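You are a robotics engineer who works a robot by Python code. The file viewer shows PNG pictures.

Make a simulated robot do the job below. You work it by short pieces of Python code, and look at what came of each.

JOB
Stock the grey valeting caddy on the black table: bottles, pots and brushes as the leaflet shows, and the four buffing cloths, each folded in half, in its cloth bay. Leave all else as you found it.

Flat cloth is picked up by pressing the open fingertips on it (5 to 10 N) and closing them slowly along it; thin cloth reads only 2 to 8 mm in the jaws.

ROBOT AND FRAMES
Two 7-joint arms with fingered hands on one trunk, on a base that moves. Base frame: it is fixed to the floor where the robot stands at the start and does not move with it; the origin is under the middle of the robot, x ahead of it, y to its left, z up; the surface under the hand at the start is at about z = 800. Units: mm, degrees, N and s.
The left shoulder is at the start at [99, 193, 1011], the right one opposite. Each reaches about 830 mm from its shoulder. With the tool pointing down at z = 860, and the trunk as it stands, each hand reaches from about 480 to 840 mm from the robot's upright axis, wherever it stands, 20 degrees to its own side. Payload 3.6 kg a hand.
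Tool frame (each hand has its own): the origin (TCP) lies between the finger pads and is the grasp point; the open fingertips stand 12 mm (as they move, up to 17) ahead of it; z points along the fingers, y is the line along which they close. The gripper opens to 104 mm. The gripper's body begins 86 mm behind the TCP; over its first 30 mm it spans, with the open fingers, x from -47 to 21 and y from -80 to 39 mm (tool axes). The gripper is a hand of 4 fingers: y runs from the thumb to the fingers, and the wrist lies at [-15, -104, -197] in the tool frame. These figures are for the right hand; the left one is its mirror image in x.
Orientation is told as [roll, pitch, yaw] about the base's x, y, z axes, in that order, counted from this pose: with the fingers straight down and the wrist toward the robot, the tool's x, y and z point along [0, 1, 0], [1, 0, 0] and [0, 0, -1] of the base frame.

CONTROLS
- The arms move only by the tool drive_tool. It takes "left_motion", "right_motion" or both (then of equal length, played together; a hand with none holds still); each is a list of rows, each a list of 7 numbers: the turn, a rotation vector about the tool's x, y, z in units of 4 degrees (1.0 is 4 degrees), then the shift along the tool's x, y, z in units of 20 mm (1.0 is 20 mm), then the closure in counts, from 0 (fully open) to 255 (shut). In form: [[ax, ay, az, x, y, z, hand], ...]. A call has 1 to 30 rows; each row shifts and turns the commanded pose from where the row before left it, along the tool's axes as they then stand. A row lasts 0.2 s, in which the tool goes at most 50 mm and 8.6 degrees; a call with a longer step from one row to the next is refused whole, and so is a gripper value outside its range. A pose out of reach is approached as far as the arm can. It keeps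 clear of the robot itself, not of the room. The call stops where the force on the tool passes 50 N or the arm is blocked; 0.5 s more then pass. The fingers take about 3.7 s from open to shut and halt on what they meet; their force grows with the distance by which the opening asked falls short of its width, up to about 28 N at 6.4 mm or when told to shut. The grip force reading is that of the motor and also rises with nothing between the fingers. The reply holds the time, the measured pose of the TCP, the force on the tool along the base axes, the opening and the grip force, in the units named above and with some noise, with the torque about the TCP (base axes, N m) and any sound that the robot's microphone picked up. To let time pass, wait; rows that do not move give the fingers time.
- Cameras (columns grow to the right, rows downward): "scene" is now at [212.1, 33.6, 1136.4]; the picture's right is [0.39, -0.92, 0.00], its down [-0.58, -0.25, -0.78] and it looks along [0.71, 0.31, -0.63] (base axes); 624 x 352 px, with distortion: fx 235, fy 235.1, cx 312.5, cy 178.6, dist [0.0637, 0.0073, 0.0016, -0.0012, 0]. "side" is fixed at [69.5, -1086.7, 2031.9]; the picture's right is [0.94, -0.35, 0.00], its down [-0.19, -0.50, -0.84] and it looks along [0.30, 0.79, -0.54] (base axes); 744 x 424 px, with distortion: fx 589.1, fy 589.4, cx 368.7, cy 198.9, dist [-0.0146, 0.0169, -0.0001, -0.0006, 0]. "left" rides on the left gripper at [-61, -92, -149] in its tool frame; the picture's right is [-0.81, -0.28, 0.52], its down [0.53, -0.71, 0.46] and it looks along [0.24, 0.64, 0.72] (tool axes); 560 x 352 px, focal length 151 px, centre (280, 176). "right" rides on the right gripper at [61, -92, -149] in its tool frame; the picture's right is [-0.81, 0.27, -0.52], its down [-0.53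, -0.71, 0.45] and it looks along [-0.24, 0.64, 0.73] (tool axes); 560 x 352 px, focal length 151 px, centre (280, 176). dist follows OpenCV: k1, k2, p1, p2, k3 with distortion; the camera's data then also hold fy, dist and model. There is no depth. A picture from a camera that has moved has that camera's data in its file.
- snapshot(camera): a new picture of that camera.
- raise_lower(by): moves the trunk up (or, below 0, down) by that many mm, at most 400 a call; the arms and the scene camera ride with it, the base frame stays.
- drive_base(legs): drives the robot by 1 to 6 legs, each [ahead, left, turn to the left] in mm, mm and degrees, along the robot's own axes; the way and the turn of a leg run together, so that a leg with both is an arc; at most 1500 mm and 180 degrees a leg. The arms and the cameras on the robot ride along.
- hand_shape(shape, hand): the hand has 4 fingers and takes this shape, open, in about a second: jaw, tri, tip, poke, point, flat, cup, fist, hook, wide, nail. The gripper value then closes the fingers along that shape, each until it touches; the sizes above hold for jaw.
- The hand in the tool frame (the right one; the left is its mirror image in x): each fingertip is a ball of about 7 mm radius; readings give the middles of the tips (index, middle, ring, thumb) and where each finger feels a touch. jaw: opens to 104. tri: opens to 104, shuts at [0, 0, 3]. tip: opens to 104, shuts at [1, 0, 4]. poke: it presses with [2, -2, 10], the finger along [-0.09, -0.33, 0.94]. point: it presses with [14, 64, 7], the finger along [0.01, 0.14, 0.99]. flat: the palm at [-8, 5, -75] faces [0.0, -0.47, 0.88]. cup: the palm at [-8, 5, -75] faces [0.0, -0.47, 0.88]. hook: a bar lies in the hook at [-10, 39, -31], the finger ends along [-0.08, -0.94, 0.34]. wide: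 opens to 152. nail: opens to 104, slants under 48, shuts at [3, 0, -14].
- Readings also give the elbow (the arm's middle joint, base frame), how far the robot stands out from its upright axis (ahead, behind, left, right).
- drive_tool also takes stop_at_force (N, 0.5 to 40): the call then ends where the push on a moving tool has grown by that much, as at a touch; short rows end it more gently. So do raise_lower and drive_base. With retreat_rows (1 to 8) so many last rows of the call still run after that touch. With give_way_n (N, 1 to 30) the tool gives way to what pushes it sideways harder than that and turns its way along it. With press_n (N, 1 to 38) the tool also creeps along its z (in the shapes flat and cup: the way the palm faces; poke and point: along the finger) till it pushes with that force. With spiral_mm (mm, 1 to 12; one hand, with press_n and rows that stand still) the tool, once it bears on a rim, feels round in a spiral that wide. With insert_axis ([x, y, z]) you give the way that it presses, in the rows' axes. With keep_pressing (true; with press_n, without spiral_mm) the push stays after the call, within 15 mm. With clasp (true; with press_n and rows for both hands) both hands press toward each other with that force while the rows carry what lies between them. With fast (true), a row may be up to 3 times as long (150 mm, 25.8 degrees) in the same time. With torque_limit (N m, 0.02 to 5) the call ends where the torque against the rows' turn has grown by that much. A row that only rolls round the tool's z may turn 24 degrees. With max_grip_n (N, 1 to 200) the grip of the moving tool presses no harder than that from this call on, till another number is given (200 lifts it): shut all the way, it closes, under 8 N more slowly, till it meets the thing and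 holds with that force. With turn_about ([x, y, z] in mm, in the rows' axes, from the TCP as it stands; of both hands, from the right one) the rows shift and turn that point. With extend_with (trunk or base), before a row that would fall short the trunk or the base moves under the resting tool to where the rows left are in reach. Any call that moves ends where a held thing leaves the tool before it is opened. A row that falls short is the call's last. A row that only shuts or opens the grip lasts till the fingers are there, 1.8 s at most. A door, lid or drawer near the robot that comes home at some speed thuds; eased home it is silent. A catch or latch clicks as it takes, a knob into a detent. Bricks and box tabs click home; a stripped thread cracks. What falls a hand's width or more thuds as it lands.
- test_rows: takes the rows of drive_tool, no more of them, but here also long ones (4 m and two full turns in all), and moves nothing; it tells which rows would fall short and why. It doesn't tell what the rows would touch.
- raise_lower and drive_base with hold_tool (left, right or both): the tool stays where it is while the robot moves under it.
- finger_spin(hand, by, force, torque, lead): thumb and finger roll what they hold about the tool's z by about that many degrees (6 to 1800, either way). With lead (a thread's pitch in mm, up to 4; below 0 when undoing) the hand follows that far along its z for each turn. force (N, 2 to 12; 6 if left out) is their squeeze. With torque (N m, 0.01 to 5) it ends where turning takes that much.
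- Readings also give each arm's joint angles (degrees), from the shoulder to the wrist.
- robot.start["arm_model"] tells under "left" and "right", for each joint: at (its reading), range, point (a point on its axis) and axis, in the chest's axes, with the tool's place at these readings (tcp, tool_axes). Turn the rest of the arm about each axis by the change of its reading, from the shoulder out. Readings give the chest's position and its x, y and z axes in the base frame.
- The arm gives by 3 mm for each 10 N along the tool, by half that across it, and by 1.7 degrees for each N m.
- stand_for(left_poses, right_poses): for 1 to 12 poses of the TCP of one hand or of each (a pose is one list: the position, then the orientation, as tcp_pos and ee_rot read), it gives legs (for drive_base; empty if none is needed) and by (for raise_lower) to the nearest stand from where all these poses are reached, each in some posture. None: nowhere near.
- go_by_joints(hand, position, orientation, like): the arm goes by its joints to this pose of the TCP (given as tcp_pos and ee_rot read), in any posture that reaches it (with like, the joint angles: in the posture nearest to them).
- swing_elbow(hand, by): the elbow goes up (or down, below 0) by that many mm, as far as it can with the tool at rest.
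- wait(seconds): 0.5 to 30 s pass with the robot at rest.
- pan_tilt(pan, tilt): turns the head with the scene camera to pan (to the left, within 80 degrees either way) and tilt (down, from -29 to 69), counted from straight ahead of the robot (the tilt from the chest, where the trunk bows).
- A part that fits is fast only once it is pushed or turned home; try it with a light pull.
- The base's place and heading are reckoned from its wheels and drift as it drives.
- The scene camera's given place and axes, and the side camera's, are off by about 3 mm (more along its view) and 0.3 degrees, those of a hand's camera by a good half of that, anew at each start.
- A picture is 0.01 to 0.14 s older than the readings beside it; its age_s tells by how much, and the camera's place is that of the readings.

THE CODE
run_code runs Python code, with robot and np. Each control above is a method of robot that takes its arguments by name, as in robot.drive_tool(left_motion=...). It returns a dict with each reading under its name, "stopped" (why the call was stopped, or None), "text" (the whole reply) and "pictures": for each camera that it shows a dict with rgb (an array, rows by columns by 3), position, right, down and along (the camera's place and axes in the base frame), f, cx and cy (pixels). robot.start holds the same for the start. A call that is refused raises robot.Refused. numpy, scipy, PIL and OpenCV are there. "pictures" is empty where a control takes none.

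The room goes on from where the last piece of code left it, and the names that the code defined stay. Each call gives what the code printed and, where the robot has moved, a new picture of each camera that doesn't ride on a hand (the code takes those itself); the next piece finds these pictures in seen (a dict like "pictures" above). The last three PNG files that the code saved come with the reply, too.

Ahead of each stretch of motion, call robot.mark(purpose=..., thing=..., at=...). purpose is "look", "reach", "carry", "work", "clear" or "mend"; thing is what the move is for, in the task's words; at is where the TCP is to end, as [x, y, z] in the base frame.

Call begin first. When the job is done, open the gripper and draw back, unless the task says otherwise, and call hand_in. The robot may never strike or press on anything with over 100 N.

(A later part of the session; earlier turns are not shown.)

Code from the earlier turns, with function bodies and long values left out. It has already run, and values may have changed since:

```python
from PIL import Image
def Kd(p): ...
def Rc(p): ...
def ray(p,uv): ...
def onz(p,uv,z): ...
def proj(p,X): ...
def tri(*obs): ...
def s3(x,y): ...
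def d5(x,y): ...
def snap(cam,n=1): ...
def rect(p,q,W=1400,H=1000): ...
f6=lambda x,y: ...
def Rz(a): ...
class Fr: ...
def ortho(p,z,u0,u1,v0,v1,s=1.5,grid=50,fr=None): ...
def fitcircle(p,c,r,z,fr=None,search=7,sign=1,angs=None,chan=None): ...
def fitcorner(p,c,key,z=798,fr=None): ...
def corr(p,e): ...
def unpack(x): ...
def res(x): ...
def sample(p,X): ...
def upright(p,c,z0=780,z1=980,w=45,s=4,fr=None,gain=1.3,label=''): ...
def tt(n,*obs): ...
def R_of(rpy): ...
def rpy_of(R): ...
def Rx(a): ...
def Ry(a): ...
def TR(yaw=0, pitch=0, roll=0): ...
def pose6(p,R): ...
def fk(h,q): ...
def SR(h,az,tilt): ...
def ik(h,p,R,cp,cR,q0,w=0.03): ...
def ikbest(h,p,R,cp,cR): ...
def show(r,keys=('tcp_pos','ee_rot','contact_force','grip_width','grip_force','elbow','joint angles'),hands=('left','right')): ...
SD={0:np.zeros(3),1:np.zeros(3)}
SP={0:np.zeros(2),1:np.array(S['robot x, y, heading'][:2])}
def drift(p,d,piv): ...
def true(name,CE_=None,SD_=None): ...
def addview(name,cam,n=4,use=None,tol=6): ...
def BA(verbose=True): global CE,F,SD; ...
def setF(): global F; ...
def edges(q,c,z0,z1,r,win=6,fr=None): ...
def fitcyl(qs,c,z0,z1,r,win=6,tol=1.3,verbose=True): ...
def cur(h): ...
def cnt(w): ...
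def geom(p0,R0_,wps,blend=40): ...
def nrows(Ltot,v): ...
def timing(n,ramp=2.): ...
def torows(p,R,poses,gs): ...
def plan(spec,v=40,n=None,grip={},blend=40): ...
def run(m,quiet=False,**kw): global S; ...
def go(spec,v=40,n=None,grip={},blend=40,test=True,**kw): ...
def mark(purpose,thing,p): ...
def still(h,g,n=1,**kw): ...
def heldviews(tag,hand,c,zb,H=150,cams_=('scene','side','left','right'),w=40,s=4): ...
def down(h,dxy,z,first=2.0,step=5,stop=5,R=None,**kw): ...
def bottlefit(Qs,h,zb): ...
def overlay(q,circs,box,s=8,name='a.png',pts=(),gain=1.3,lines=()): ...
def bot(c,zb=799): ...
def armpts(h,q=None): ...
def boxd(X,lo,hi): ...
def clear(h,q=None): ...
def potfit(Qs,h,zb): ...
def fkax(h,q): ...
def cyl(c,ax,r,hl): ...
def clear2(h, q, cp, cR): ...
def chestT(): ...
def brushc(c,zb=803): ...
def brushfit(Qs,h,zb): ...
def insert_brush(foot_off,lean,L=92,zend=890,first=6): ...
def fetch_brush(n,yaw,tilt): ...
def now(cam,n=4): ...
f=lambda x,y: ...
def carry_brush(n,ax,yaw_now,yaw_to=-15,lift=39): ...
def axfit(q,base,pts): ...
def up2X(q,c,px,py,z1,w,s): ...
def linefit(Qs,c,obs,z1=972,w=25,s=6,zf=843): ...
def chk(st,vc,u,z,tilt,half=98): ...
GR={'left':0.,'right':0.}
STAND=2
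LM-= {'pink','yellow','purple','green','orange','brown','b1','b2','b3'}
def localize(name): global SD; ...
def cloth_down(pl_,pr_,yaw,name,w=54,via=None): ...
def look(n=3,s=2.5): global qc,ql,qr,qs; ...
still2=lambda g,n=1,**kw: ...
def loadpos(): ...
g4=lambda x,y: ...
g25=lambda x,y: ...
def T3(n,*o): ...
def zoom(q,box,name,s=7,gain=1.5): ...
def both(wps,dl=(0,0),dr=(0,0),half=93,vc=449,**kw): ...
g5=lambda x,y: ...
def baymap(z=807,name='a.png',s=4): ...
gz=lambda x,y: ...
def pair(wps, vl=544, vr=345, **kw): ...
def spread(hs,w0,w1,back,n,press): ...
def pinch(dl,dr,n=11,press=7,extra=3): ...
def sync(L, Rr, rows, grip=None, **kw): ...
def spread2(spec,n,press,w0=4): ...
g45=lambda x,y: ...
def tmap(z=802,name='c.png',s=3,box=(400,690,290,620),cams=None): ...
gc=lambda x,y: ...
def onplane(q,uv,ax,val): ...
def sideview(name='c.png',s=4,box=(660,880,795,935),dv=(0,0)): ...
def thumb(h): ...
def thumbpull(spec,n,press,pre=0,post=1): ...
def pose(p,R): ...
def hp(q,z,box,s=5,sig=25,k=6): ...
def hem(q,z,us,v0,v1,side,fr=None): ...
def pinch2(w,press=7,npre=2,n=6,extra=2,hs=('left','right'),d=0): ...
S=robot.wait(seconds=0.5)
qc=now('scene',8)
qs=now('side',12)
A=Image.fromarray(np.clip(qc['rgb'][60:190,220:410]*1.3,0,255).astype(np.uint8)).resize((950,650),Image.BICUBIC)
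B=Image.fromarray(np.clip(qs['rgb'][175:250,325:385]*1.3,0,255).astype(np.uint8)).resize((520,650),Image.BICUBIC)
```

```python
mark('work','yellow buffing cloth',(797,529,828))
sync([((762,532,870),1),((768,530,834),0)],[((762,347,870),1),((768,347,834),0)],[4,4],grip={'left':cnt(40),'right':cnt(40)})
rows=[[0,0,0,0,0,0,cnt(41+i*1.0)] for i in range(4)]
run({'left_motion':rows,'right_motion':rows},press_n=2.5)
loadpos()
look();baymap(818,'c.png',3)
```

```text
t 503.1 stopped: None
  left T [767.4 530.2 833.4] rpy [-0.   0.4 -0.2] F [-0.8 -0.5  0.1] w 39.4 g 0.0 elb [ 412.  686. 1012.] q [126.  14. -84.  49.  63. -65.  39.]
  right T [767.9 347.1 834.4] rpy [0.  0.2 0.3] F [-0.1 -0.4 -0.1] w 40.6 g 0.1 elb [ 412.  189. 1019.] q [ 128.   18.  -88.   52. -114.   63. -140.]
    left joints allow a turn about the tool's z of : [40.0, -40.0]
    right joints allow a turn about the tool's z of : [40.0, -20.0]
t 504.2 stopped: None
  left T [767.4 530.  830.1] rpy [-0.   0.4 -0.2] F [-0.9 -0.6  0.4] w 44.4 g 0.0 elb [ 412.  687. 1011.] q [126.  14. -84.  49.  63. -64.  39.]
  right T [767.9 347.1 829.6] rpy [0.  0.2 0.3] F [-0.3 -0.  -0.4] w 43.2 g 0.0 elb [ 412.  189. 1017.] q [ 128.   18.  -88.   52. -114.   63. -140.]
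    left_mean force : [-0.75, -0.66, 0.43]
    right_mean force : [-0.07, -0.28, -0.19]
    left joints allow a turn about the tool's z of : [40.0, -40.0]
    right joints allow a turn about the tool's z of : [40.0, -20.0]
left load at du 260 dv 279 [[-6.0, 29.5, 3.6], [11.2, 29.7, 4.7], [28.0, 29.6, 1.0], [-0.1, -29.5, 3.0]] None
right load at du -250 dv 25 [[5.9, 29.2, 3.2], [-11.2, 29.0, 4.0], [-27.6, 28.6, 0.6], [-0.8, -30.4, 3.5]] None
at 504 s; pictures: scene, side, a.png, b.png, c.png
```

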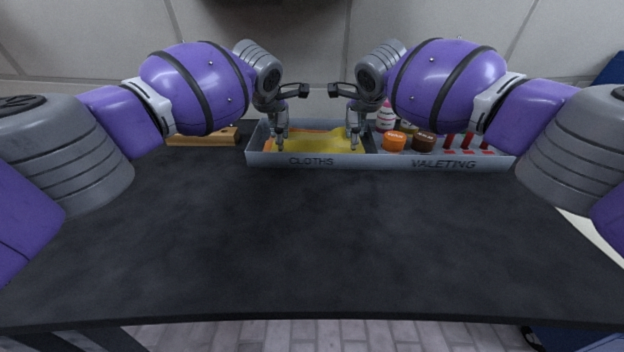

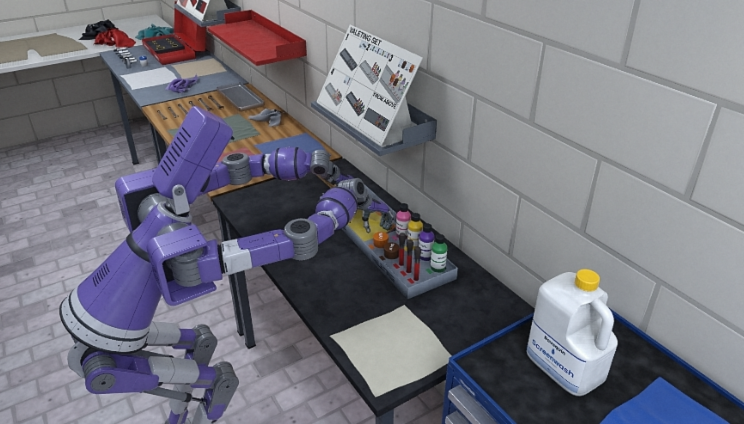

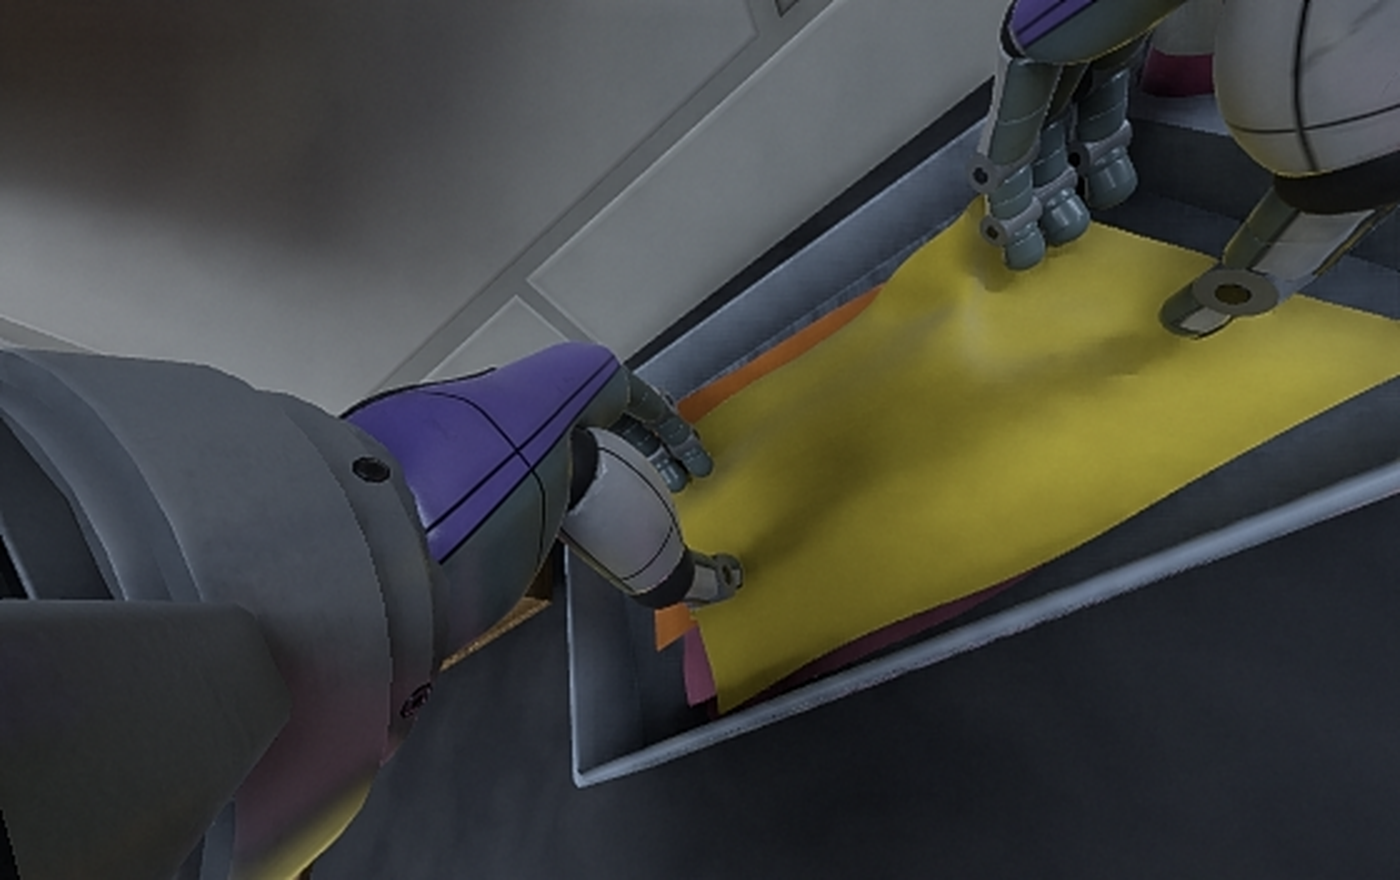

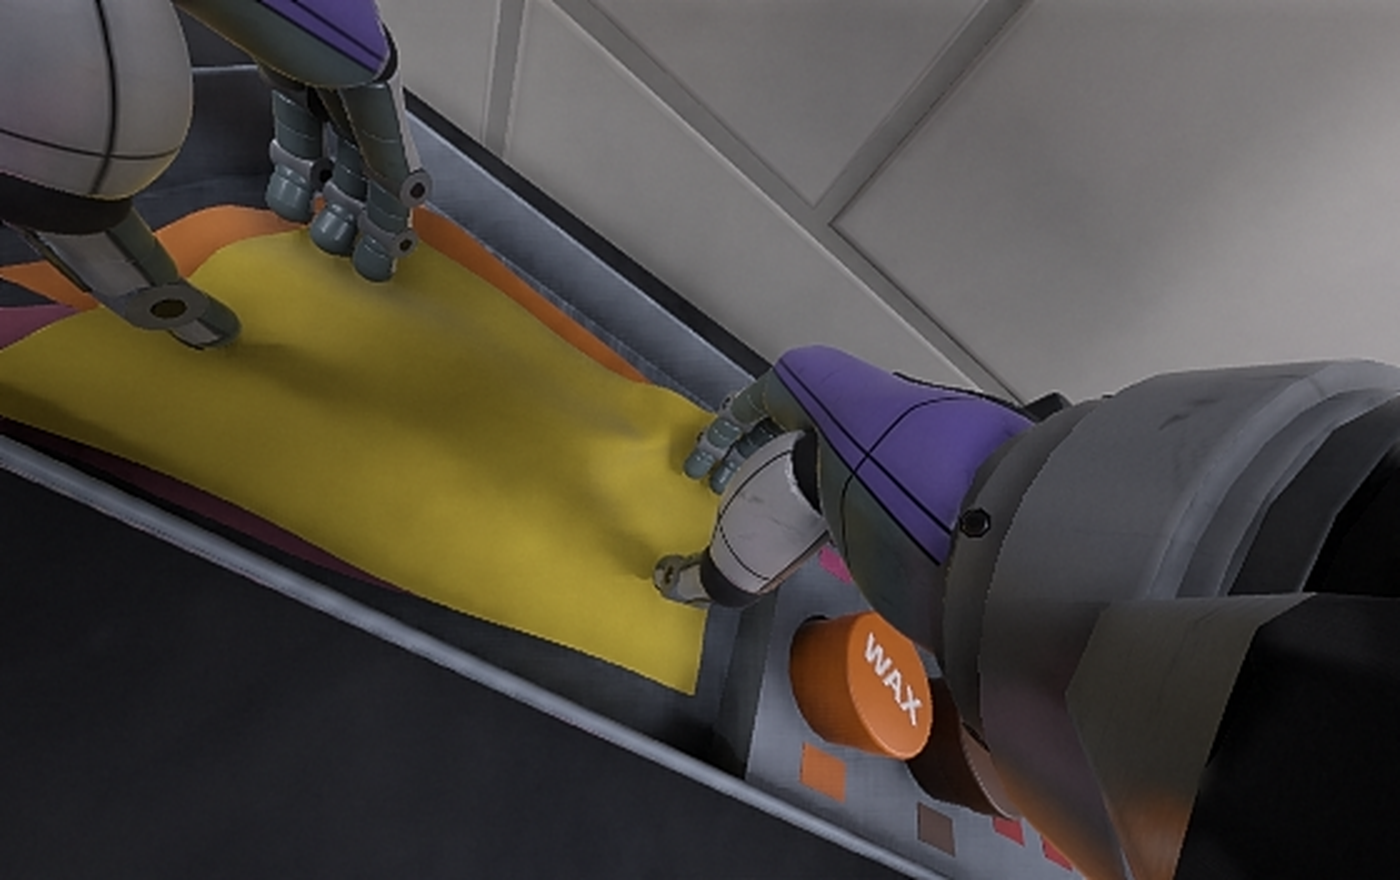

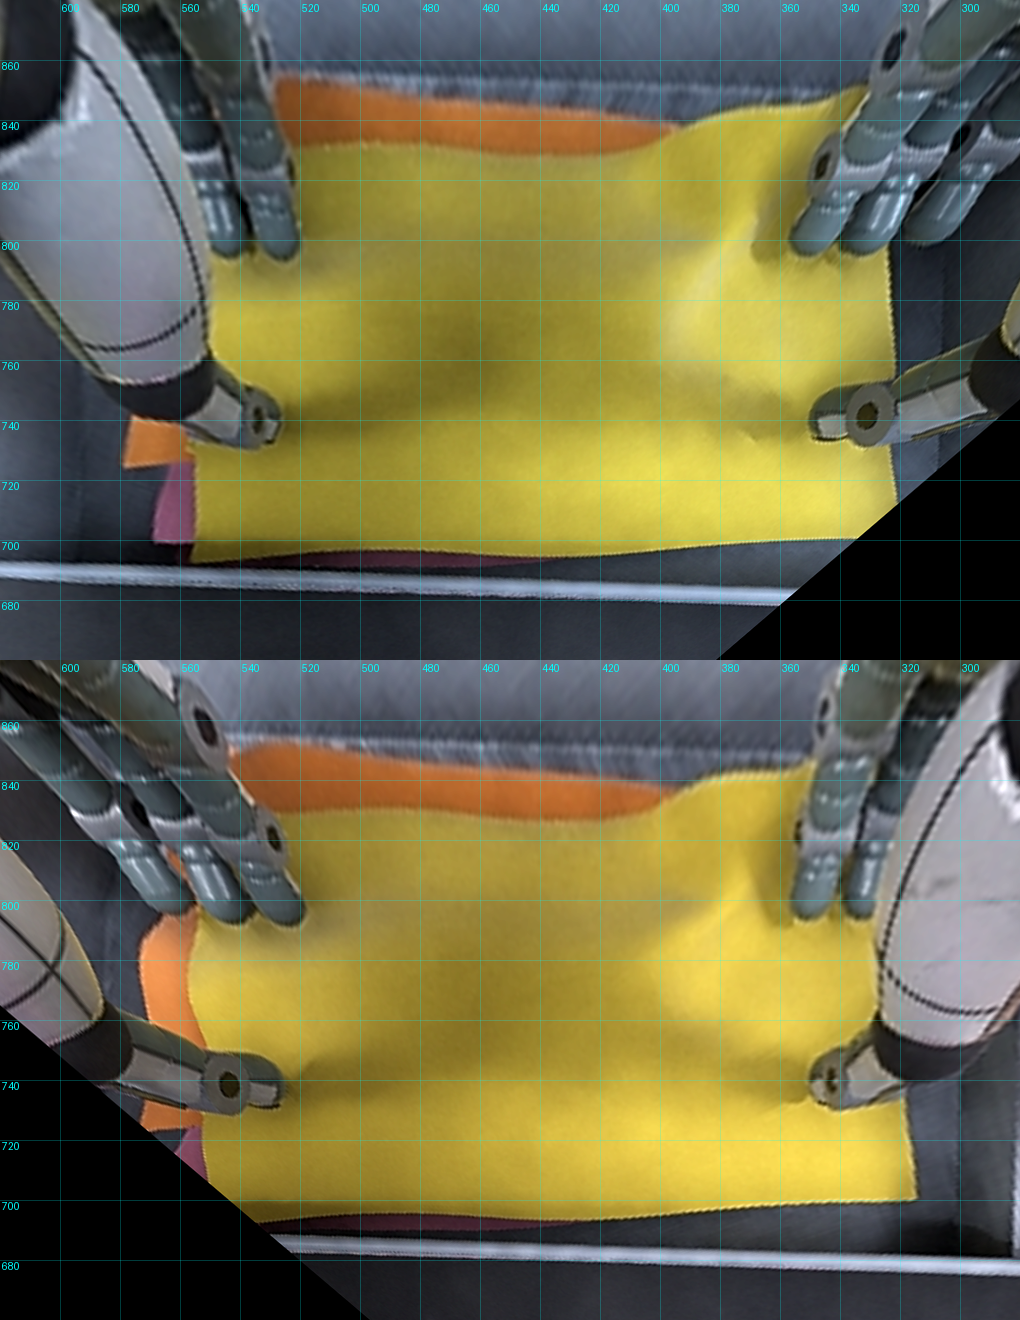

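```python
def slide(d,n,press,pre=0,dz=0):
    m={}
    for h in('left','right'):
        w0=104*(1-GR[h]/255)
        m[h+'_motion']=[[0,0,0,0,0,dz/max(pre,1)/20,cnt(w0+.3*(i+1))] for i in range(pre)]+[[0,0,0,0,d/n/20,0,cnt(w0+.3*(pre+i+1))] for i in range(n)]
    return run(m,press_n=press)
slide(15,4,2,pre=3,dz=2)
look();baymap(818,'c.png',3)
```

```text
t 506.1 stopped: None
  left T [782.3 530.3 823.4] rpy [-0.   0.5 -0.2] F [-1.4 -0.6  1.1] w 45.8 g 0.1 elb [ 415.  662. 1008.] q [126.   9. -82.  39.  64. -62.  34.]
  right T [782.7 347.5 822.7] rpy [0.  0.2 0.3] F [-1.  -0.2  1. ] w 45.2 g 0.0 elb [ 416.  212. 1013.] q [ 127.   13.  -87.   43. -112.   60. -145.]
    left joints allow a turn about the tool's z of : [30.0, -30.0]
    right joints allow a turn about the tool's z of : [30.0, -10.0]
at 506 s; pictures: scene, side, a.png, b.png, c.png
```

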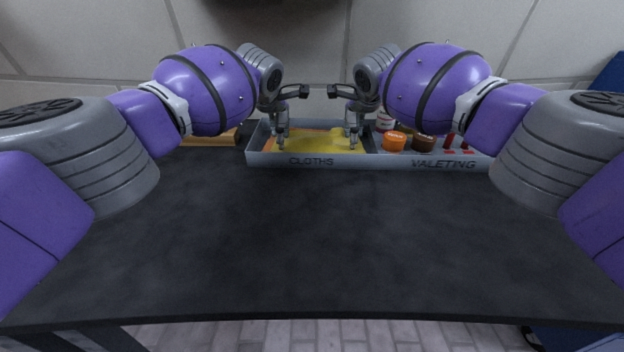

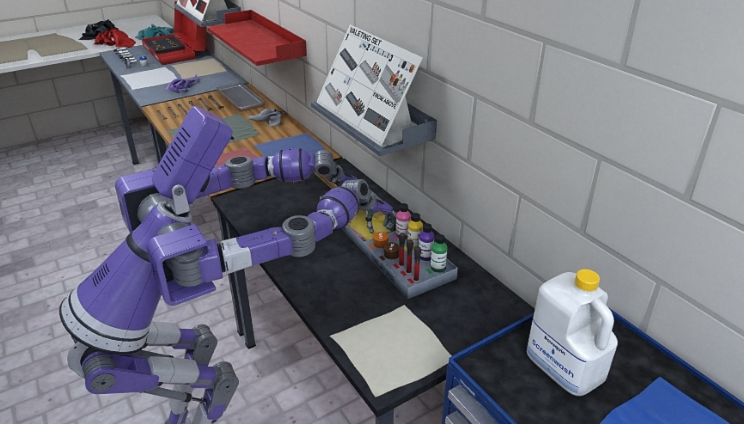

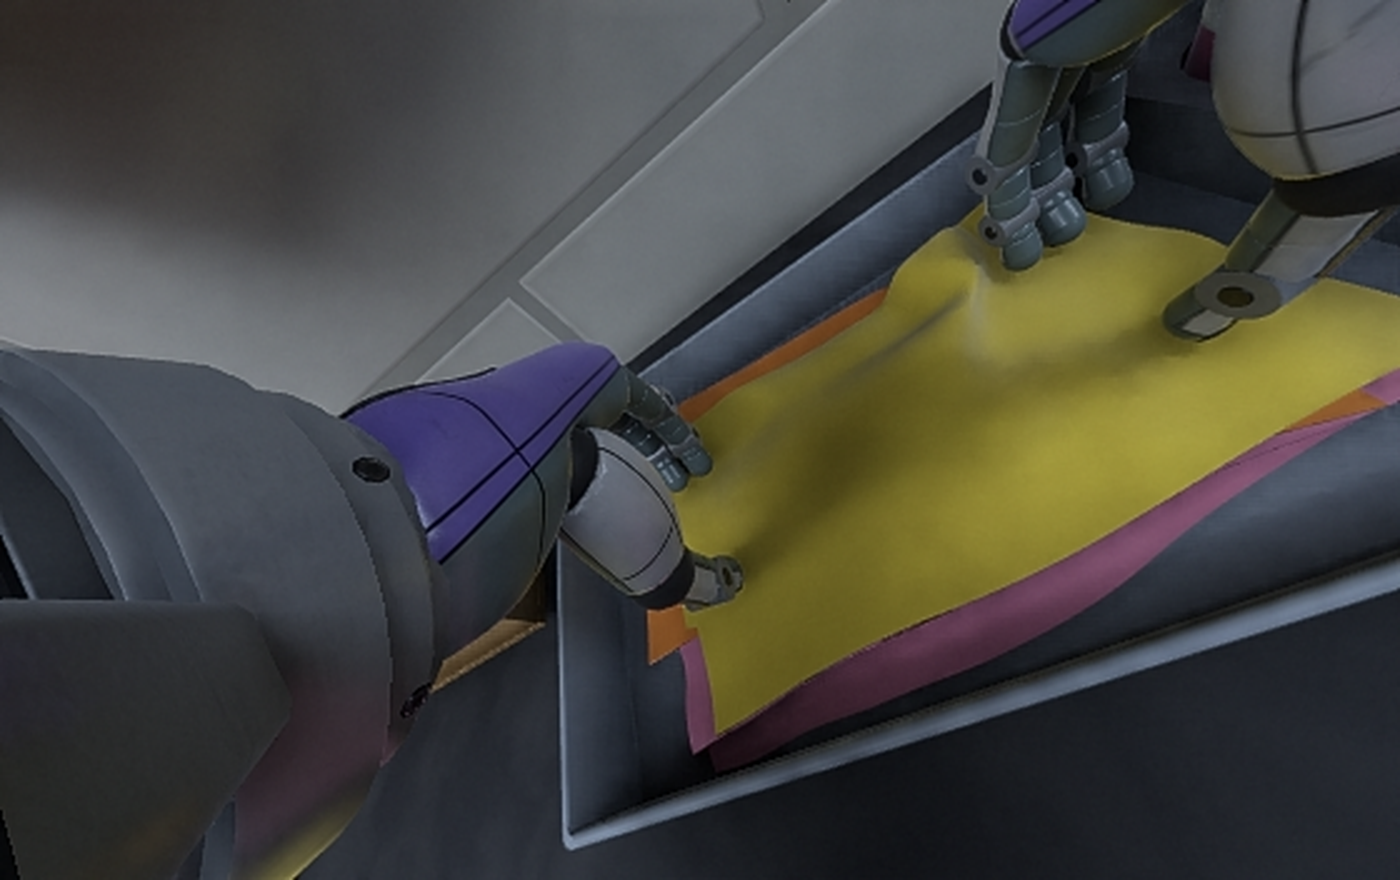

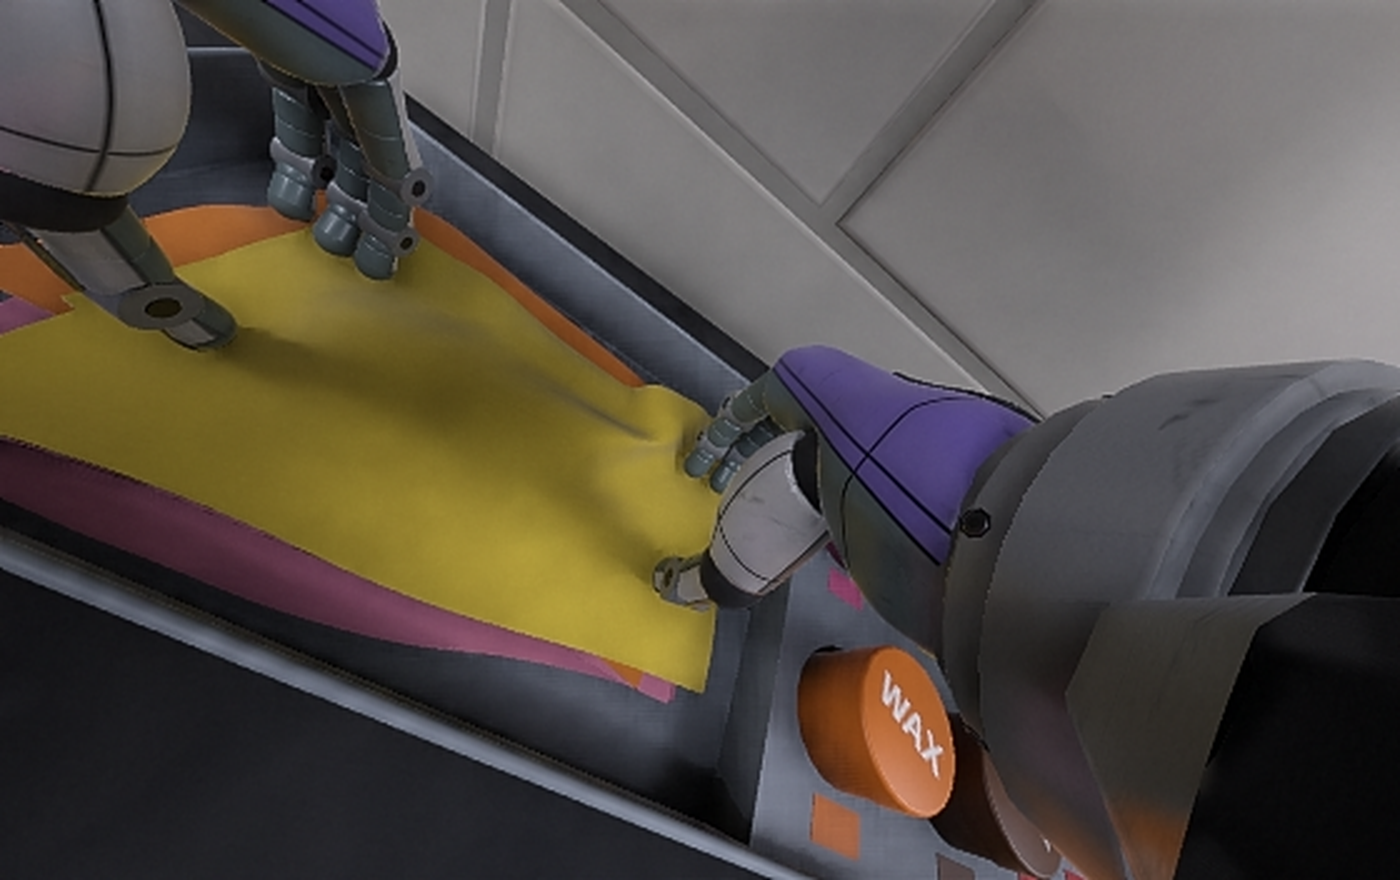

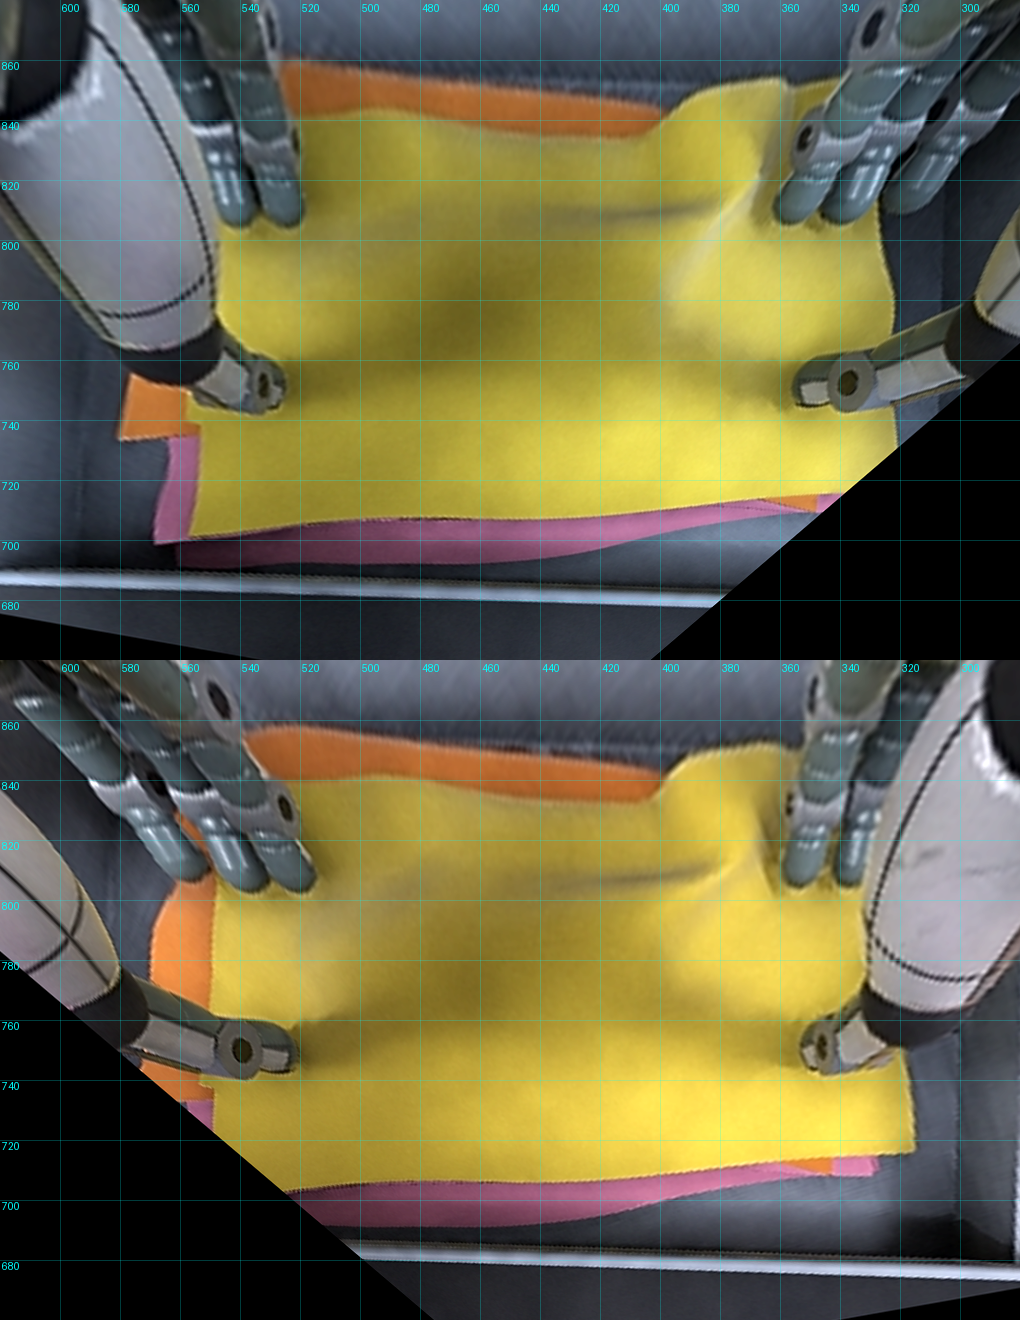

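```python
mark('clear','yellow buffing cloth',(735,535,925))
sync([((782,530,850),1),((735,535,925),3)],[((782,347,850),1),((735,347,925),3)],[3,4],grip={'left':cnt(45),'right':cnt(45)})
look();baymap(818,'c.png',3)
print(LM.keys() if hasattr(LM,'keys') else LM, STAND, SD, SP)
```

```text
t 508.3 stopped: None
  left T [734.8 535.5 924.3] rpy [ 0.2 -3.4  0.4] F [-0.6 -0.5  0.2] w 45.2 g 0.0 elb [ 400.  728. 1052.] q [134.  22. -82.  67.  63. -74.  47.]
  right T [735.3 346.9 923.9] rpy [-0.1 -3.  -0.2] F [-0.4 -0.4 -0.4] w 45.8 g 0.1 elb [ 399.  154. 1062.] q [ 137.   24.  -86.   68. -114.   72. -133.]
    left joints allow a turn about the tool's z of : [60.0, -60.0]
    right joints allow a turn about the tool's z of : [60.0, -20.0]
{'WFR', 'ONR', 'YFL', 'OFR', 'OFL', 'PFR', 'PNR', 'YFR', 'ONL', 'WNL', 'WFL', 'PFL'} 2 {0: array([0., 0., 0.]), 1: array([ 3. , -1.5, -0.1]), 2: array([ 2.5, -0.6,  0.1])} {0: array([0., 0.]), 1: array([188. , 154.6]), 2: array([-87.2, 437.8])}
at 508 s; pictures: scene, side, a.png, b.png, c.png
```

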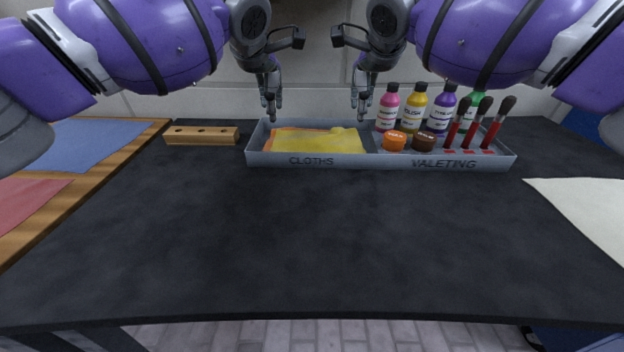

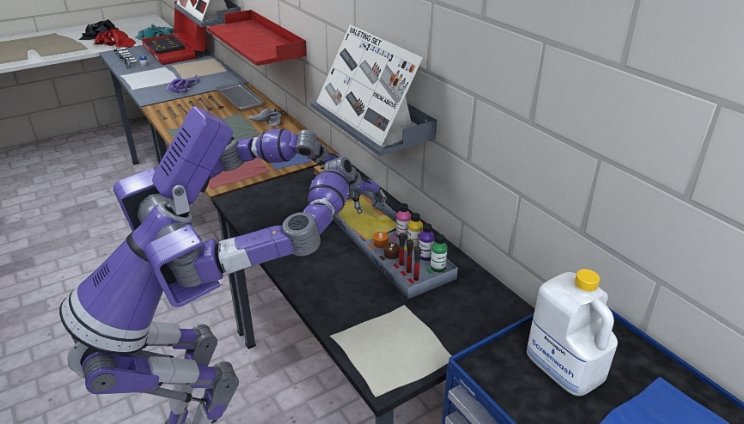

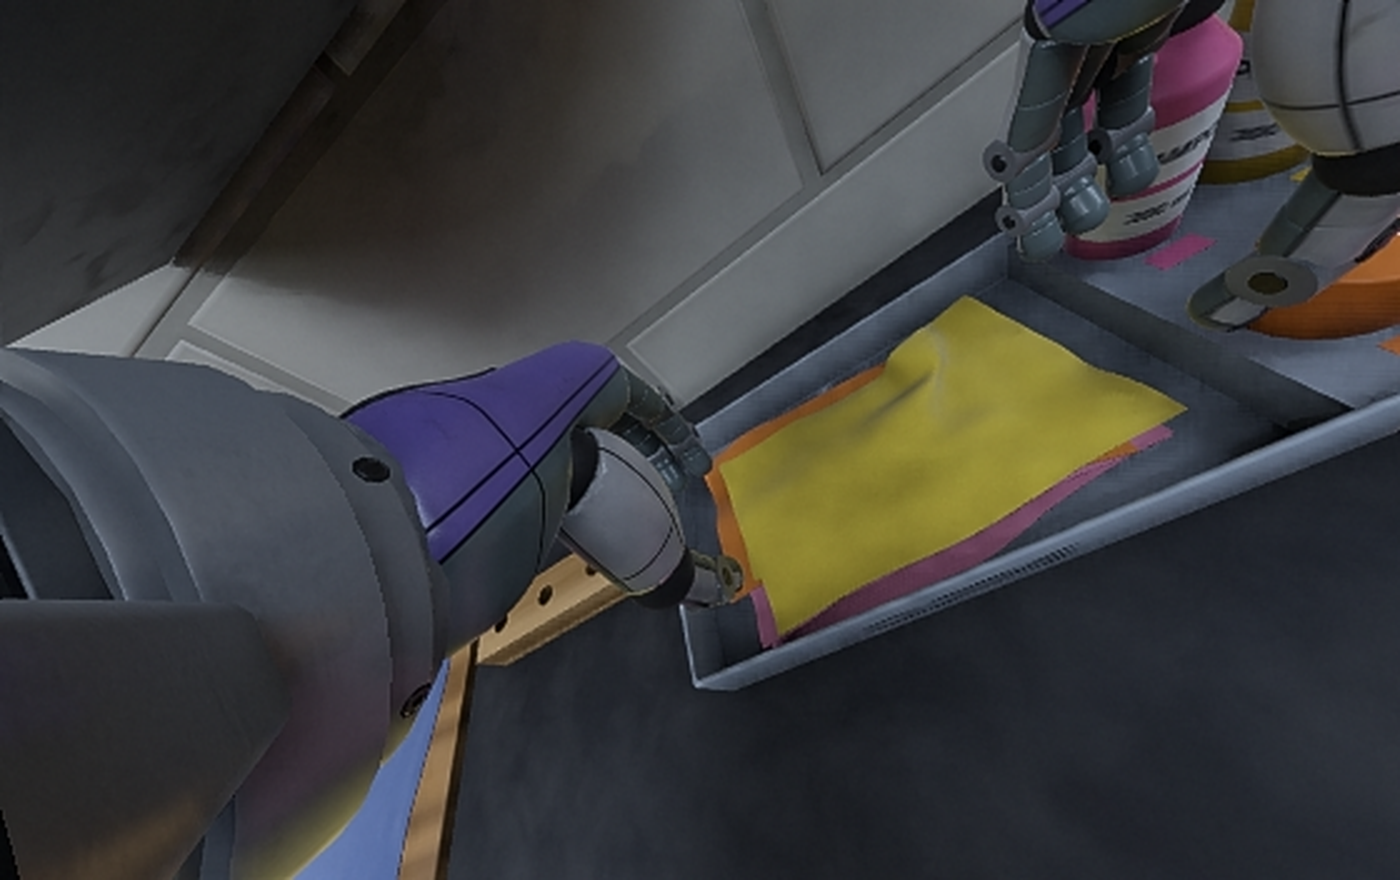

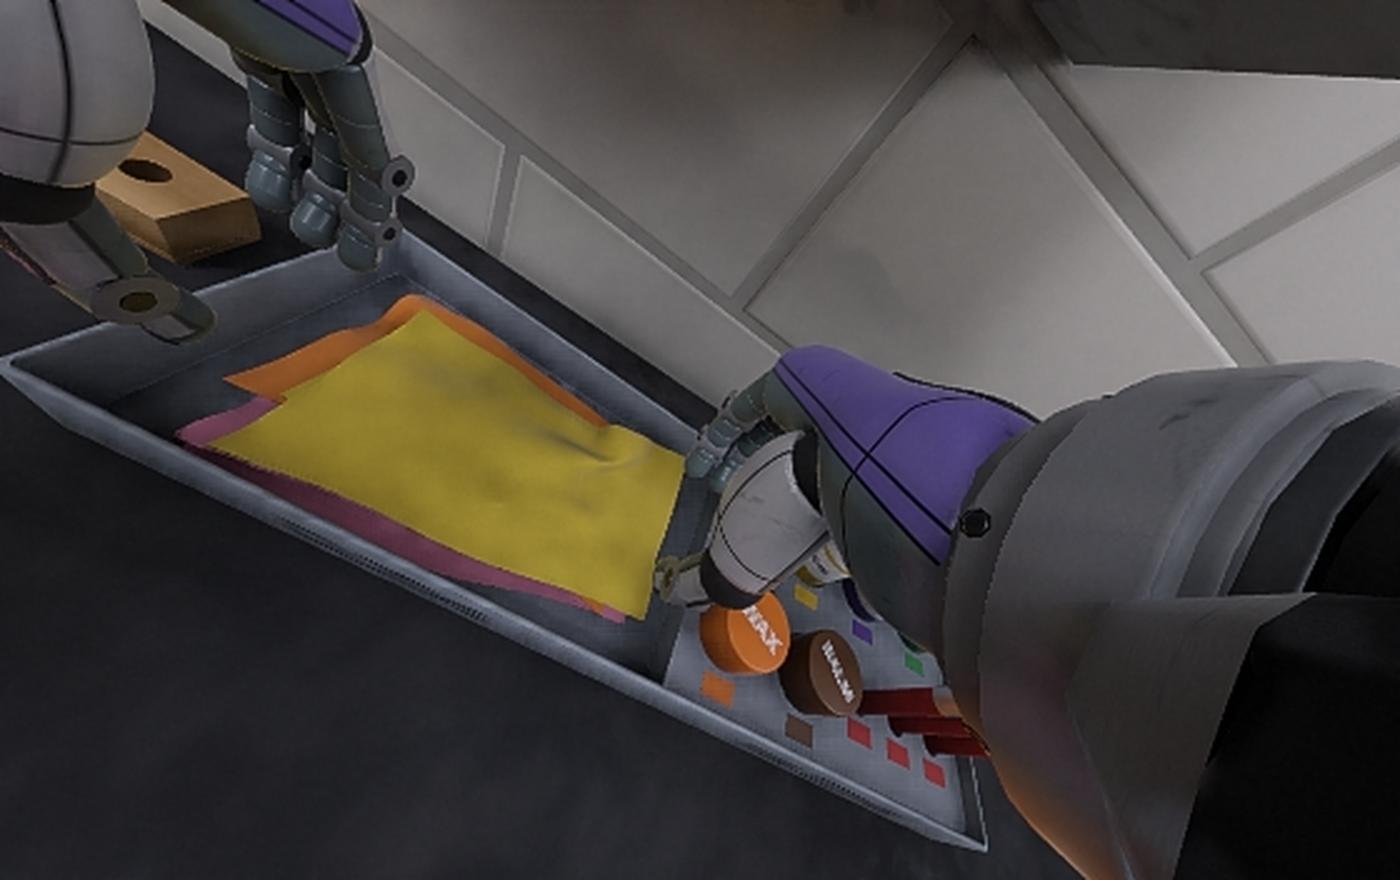

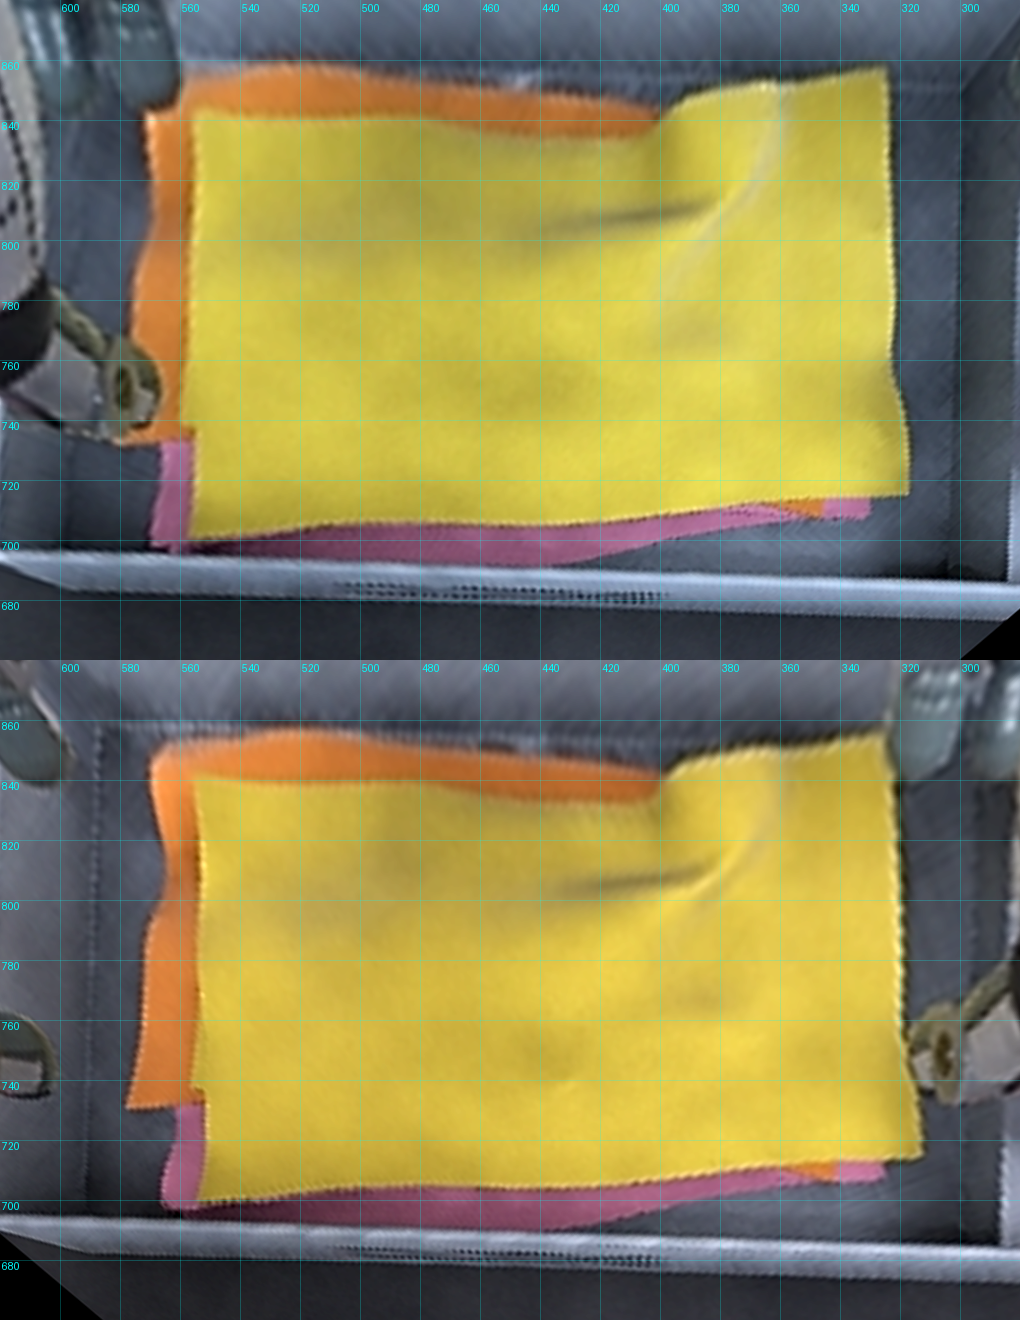

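```python
import inspect
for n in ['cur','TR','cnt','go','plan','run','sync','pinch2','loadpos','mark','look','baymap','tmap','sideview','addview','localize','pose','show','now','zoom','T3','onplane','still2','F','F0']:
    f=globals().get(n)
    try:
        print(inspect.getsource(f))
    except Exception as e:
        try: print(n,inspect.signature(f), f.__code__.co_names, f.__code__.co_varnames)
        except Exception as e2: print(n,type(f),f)
print(STAND,SD,SP,LM)
show(S)
```

```text
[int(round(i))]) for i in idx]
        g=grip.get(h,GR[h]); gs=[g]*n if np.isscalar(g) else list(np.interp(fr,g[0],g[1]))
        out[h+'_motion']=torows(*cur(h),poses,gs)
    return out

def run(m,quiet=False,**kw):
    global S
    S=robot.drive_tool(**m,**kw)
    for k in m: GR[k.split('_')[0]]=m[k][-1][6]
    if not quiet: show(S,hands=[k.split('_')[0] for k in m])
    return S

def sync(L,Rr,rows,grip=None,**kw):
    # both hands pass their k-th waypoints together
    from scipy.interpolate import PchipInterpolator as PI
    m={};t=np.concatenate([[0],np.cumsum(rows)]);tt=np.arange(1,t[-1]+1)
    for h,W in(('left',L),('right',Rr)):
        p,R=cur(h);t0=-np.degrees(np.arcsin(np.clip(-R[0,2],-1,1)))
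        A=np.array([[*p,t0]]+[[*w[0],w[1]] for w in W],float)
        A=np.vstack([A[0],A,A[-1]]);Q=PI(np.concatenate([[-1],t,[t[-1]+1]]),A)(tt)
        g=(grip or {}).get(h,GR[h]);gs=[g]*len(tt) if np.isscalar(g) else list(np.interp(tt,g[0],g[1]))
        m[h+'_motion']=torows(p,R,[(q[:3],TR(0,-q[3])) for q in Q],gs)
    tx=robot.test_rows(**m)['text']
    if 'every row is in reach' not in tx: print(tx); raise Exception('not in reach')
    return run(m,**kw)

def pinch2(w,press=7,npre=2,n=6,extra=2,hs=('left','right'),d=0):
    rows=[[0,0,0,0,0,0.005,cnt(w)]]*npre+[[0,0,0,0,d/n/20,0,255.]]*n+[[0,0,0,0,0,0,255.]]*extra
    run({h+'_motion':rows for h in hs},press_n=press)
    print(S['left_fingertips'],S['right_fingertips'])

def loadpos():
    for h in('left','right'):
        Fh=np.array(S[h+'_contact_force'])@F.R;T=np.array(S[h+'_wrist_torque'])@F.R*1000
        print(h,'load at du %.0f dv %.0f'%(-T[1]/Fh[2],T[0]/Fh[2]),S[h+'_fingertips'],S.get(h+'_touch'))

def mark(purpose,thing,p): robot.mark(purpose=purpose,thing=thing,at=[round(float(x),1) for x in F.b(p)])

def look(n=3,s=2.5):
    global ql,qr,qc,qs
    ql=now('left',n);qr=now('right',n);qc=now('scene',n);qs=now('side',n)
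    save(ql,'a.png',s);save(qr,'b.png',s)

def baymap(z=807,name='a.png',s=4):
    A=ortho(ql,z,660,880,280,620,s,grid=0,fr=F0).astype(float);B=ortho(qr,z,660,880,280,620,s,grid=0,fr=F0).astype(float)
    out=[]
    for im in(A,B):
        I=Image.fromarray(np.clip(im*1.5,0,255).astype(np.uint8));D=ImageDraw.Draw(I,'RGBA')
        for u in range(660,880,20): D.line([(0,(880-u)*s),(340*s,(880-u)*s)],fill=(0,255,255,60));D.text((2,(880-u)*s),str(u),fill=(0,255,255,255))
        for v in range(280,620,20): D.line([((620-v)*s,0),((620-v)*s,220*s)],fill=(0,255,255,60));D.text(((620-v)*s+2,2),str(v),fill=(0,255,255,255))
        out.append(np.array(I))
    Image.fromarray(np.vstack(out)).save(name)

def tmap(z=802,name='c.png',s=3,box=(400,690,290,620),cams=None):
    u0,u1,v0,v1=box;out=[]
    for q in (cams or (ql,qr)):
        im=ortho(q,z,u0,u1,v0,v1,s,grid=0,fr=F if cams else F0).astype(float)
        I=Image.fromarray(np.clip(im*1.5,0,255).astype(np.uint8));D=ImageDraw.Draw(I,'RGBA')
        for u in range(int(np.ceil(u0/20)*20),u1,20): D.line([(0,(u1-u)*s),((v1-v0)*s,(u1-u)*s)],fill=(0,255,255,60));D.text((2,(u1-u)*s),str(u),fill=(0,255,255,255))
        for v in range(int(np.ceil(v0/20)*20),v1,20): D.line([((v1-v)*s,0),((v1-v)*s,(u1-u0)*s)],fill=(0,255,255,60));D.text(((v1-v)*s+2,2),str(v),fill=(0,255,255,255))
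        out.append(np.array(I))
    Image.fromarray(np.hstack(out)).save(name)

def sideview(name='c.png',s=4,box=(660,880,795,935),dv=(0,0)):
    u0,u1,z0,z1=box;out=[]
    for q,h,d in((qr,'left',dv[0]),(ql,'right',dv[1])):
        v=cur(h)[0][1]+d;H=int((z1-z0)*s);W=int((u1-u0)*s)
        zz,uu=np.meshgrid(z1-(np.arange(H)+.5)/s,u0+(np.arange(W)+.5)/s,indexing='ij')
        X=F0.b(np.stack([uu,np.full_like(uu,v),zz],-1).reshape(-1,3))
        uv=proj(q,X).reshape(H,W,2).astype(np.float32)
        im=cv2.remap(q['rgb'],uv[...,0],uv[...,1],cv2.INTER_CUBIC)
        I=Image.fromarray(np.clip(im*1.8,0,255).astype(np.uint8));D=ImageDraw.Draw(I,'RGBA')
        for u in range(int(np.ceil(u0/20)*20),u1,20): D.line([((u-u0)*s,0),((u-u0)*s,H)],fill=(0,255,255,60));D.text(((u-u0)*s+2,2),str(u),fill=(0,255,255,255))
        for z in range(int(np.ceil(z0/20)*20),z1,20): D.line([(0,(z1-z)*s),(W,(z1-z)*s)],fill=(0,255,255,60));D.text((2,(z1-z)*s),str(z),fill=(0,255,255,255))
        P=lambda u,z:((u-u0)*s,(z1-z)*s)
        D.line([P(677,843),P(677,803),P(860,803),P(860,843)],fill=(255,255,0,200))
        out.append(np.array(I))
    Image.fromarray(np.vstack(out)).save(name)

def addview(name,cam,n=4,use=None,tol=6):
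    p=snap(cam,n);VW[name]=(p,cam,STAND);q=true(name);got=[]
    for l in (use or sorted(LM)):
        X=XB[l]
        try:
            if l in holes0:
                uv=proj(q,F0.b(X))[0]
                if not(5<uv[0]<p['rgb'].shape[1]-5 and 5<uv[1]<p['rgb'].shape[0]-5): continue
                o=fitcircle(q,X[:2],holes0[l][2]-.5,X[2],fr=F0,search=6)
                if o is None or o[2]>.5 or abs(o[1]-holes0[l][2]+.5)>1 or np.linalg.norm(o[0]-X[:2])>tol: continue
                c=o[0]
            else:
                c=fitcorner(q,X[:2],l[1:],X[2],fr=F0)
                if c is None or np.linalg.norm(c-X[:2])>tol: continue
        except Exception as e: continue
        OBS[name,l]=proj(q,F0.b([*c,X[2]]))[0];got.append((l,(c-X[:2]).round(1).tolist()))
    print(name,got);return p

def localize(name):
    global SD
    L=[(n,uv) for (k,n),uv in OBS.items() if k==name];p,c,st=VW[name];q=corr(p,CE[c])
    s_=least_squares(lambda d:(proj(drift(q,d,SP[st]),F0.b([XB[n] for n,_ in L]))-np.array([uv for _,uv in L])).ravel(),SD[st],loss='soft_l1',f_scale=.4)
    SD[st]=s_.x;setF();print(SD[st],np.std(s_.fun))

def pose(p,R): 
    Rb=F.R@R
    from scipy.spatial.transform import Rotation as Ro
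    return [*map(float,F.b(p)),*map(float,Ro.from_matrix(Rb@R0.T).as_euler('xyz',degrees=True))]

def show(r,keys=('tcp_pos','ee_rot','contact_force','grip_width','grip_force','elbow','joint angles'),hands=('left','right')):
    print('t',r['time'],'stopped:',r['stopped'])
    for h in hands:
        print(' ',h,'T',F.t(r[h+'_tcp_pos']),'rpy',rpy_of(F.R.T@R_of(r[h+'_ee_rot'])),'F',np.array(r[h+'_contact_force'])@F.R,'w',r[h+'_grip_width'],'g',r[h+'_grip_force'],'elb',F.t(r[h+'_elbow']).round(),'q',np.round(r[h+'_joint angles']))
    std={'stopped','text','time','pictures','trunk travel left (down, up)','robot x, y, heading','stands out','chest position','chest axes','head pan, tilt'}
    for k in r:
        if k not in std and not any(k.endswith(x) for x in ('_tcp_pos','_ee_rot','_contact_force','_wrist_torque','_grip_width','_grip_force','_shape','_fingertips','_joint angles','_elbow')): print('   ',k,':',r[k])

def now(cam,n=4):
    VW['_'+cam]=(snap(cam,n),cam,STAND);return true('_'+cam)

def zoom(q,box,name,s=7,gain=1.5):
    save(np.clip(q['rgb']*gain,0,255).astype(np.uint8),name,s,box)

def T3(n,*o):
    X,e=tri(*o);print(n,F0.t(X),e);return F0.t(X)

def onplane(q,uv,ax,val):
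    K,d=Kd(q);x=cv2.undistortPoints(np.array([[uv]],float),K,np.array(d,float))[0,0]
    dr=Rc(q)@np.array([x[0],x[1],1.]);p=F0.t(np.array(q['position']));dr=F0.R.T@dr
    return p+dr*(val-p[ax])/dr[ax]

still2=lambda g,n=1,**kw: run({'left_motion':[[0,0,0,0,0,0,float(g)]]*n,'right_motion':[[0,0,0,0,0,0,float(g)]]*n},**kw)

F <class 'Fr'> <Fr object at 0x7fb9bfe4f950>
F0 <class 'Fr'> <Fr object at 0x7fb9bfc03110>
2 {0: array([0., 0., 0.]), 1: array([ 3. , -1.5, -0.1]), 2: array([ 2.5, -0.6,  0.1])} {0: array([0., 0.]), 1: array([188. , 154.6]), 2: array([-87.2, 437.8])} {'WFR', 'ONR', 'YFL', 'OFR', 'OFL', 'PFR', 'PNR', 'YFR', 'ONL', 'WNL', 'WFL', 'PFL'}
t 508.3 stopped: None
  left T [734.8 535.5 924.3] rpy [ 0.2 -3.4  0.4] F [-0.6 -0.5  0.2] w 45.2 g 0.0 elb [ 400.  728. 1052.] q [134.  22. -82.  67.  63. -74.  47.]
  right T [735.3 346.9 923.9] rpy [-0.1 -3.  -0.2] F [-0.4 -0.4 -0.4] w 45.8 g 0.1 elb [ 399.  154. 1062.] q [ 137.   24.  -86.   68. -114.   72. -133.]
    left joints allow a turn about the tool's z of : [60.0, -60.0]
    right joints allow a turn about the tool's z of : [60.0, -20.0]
at 508 s; pictures: none, as the robot has not moved
```

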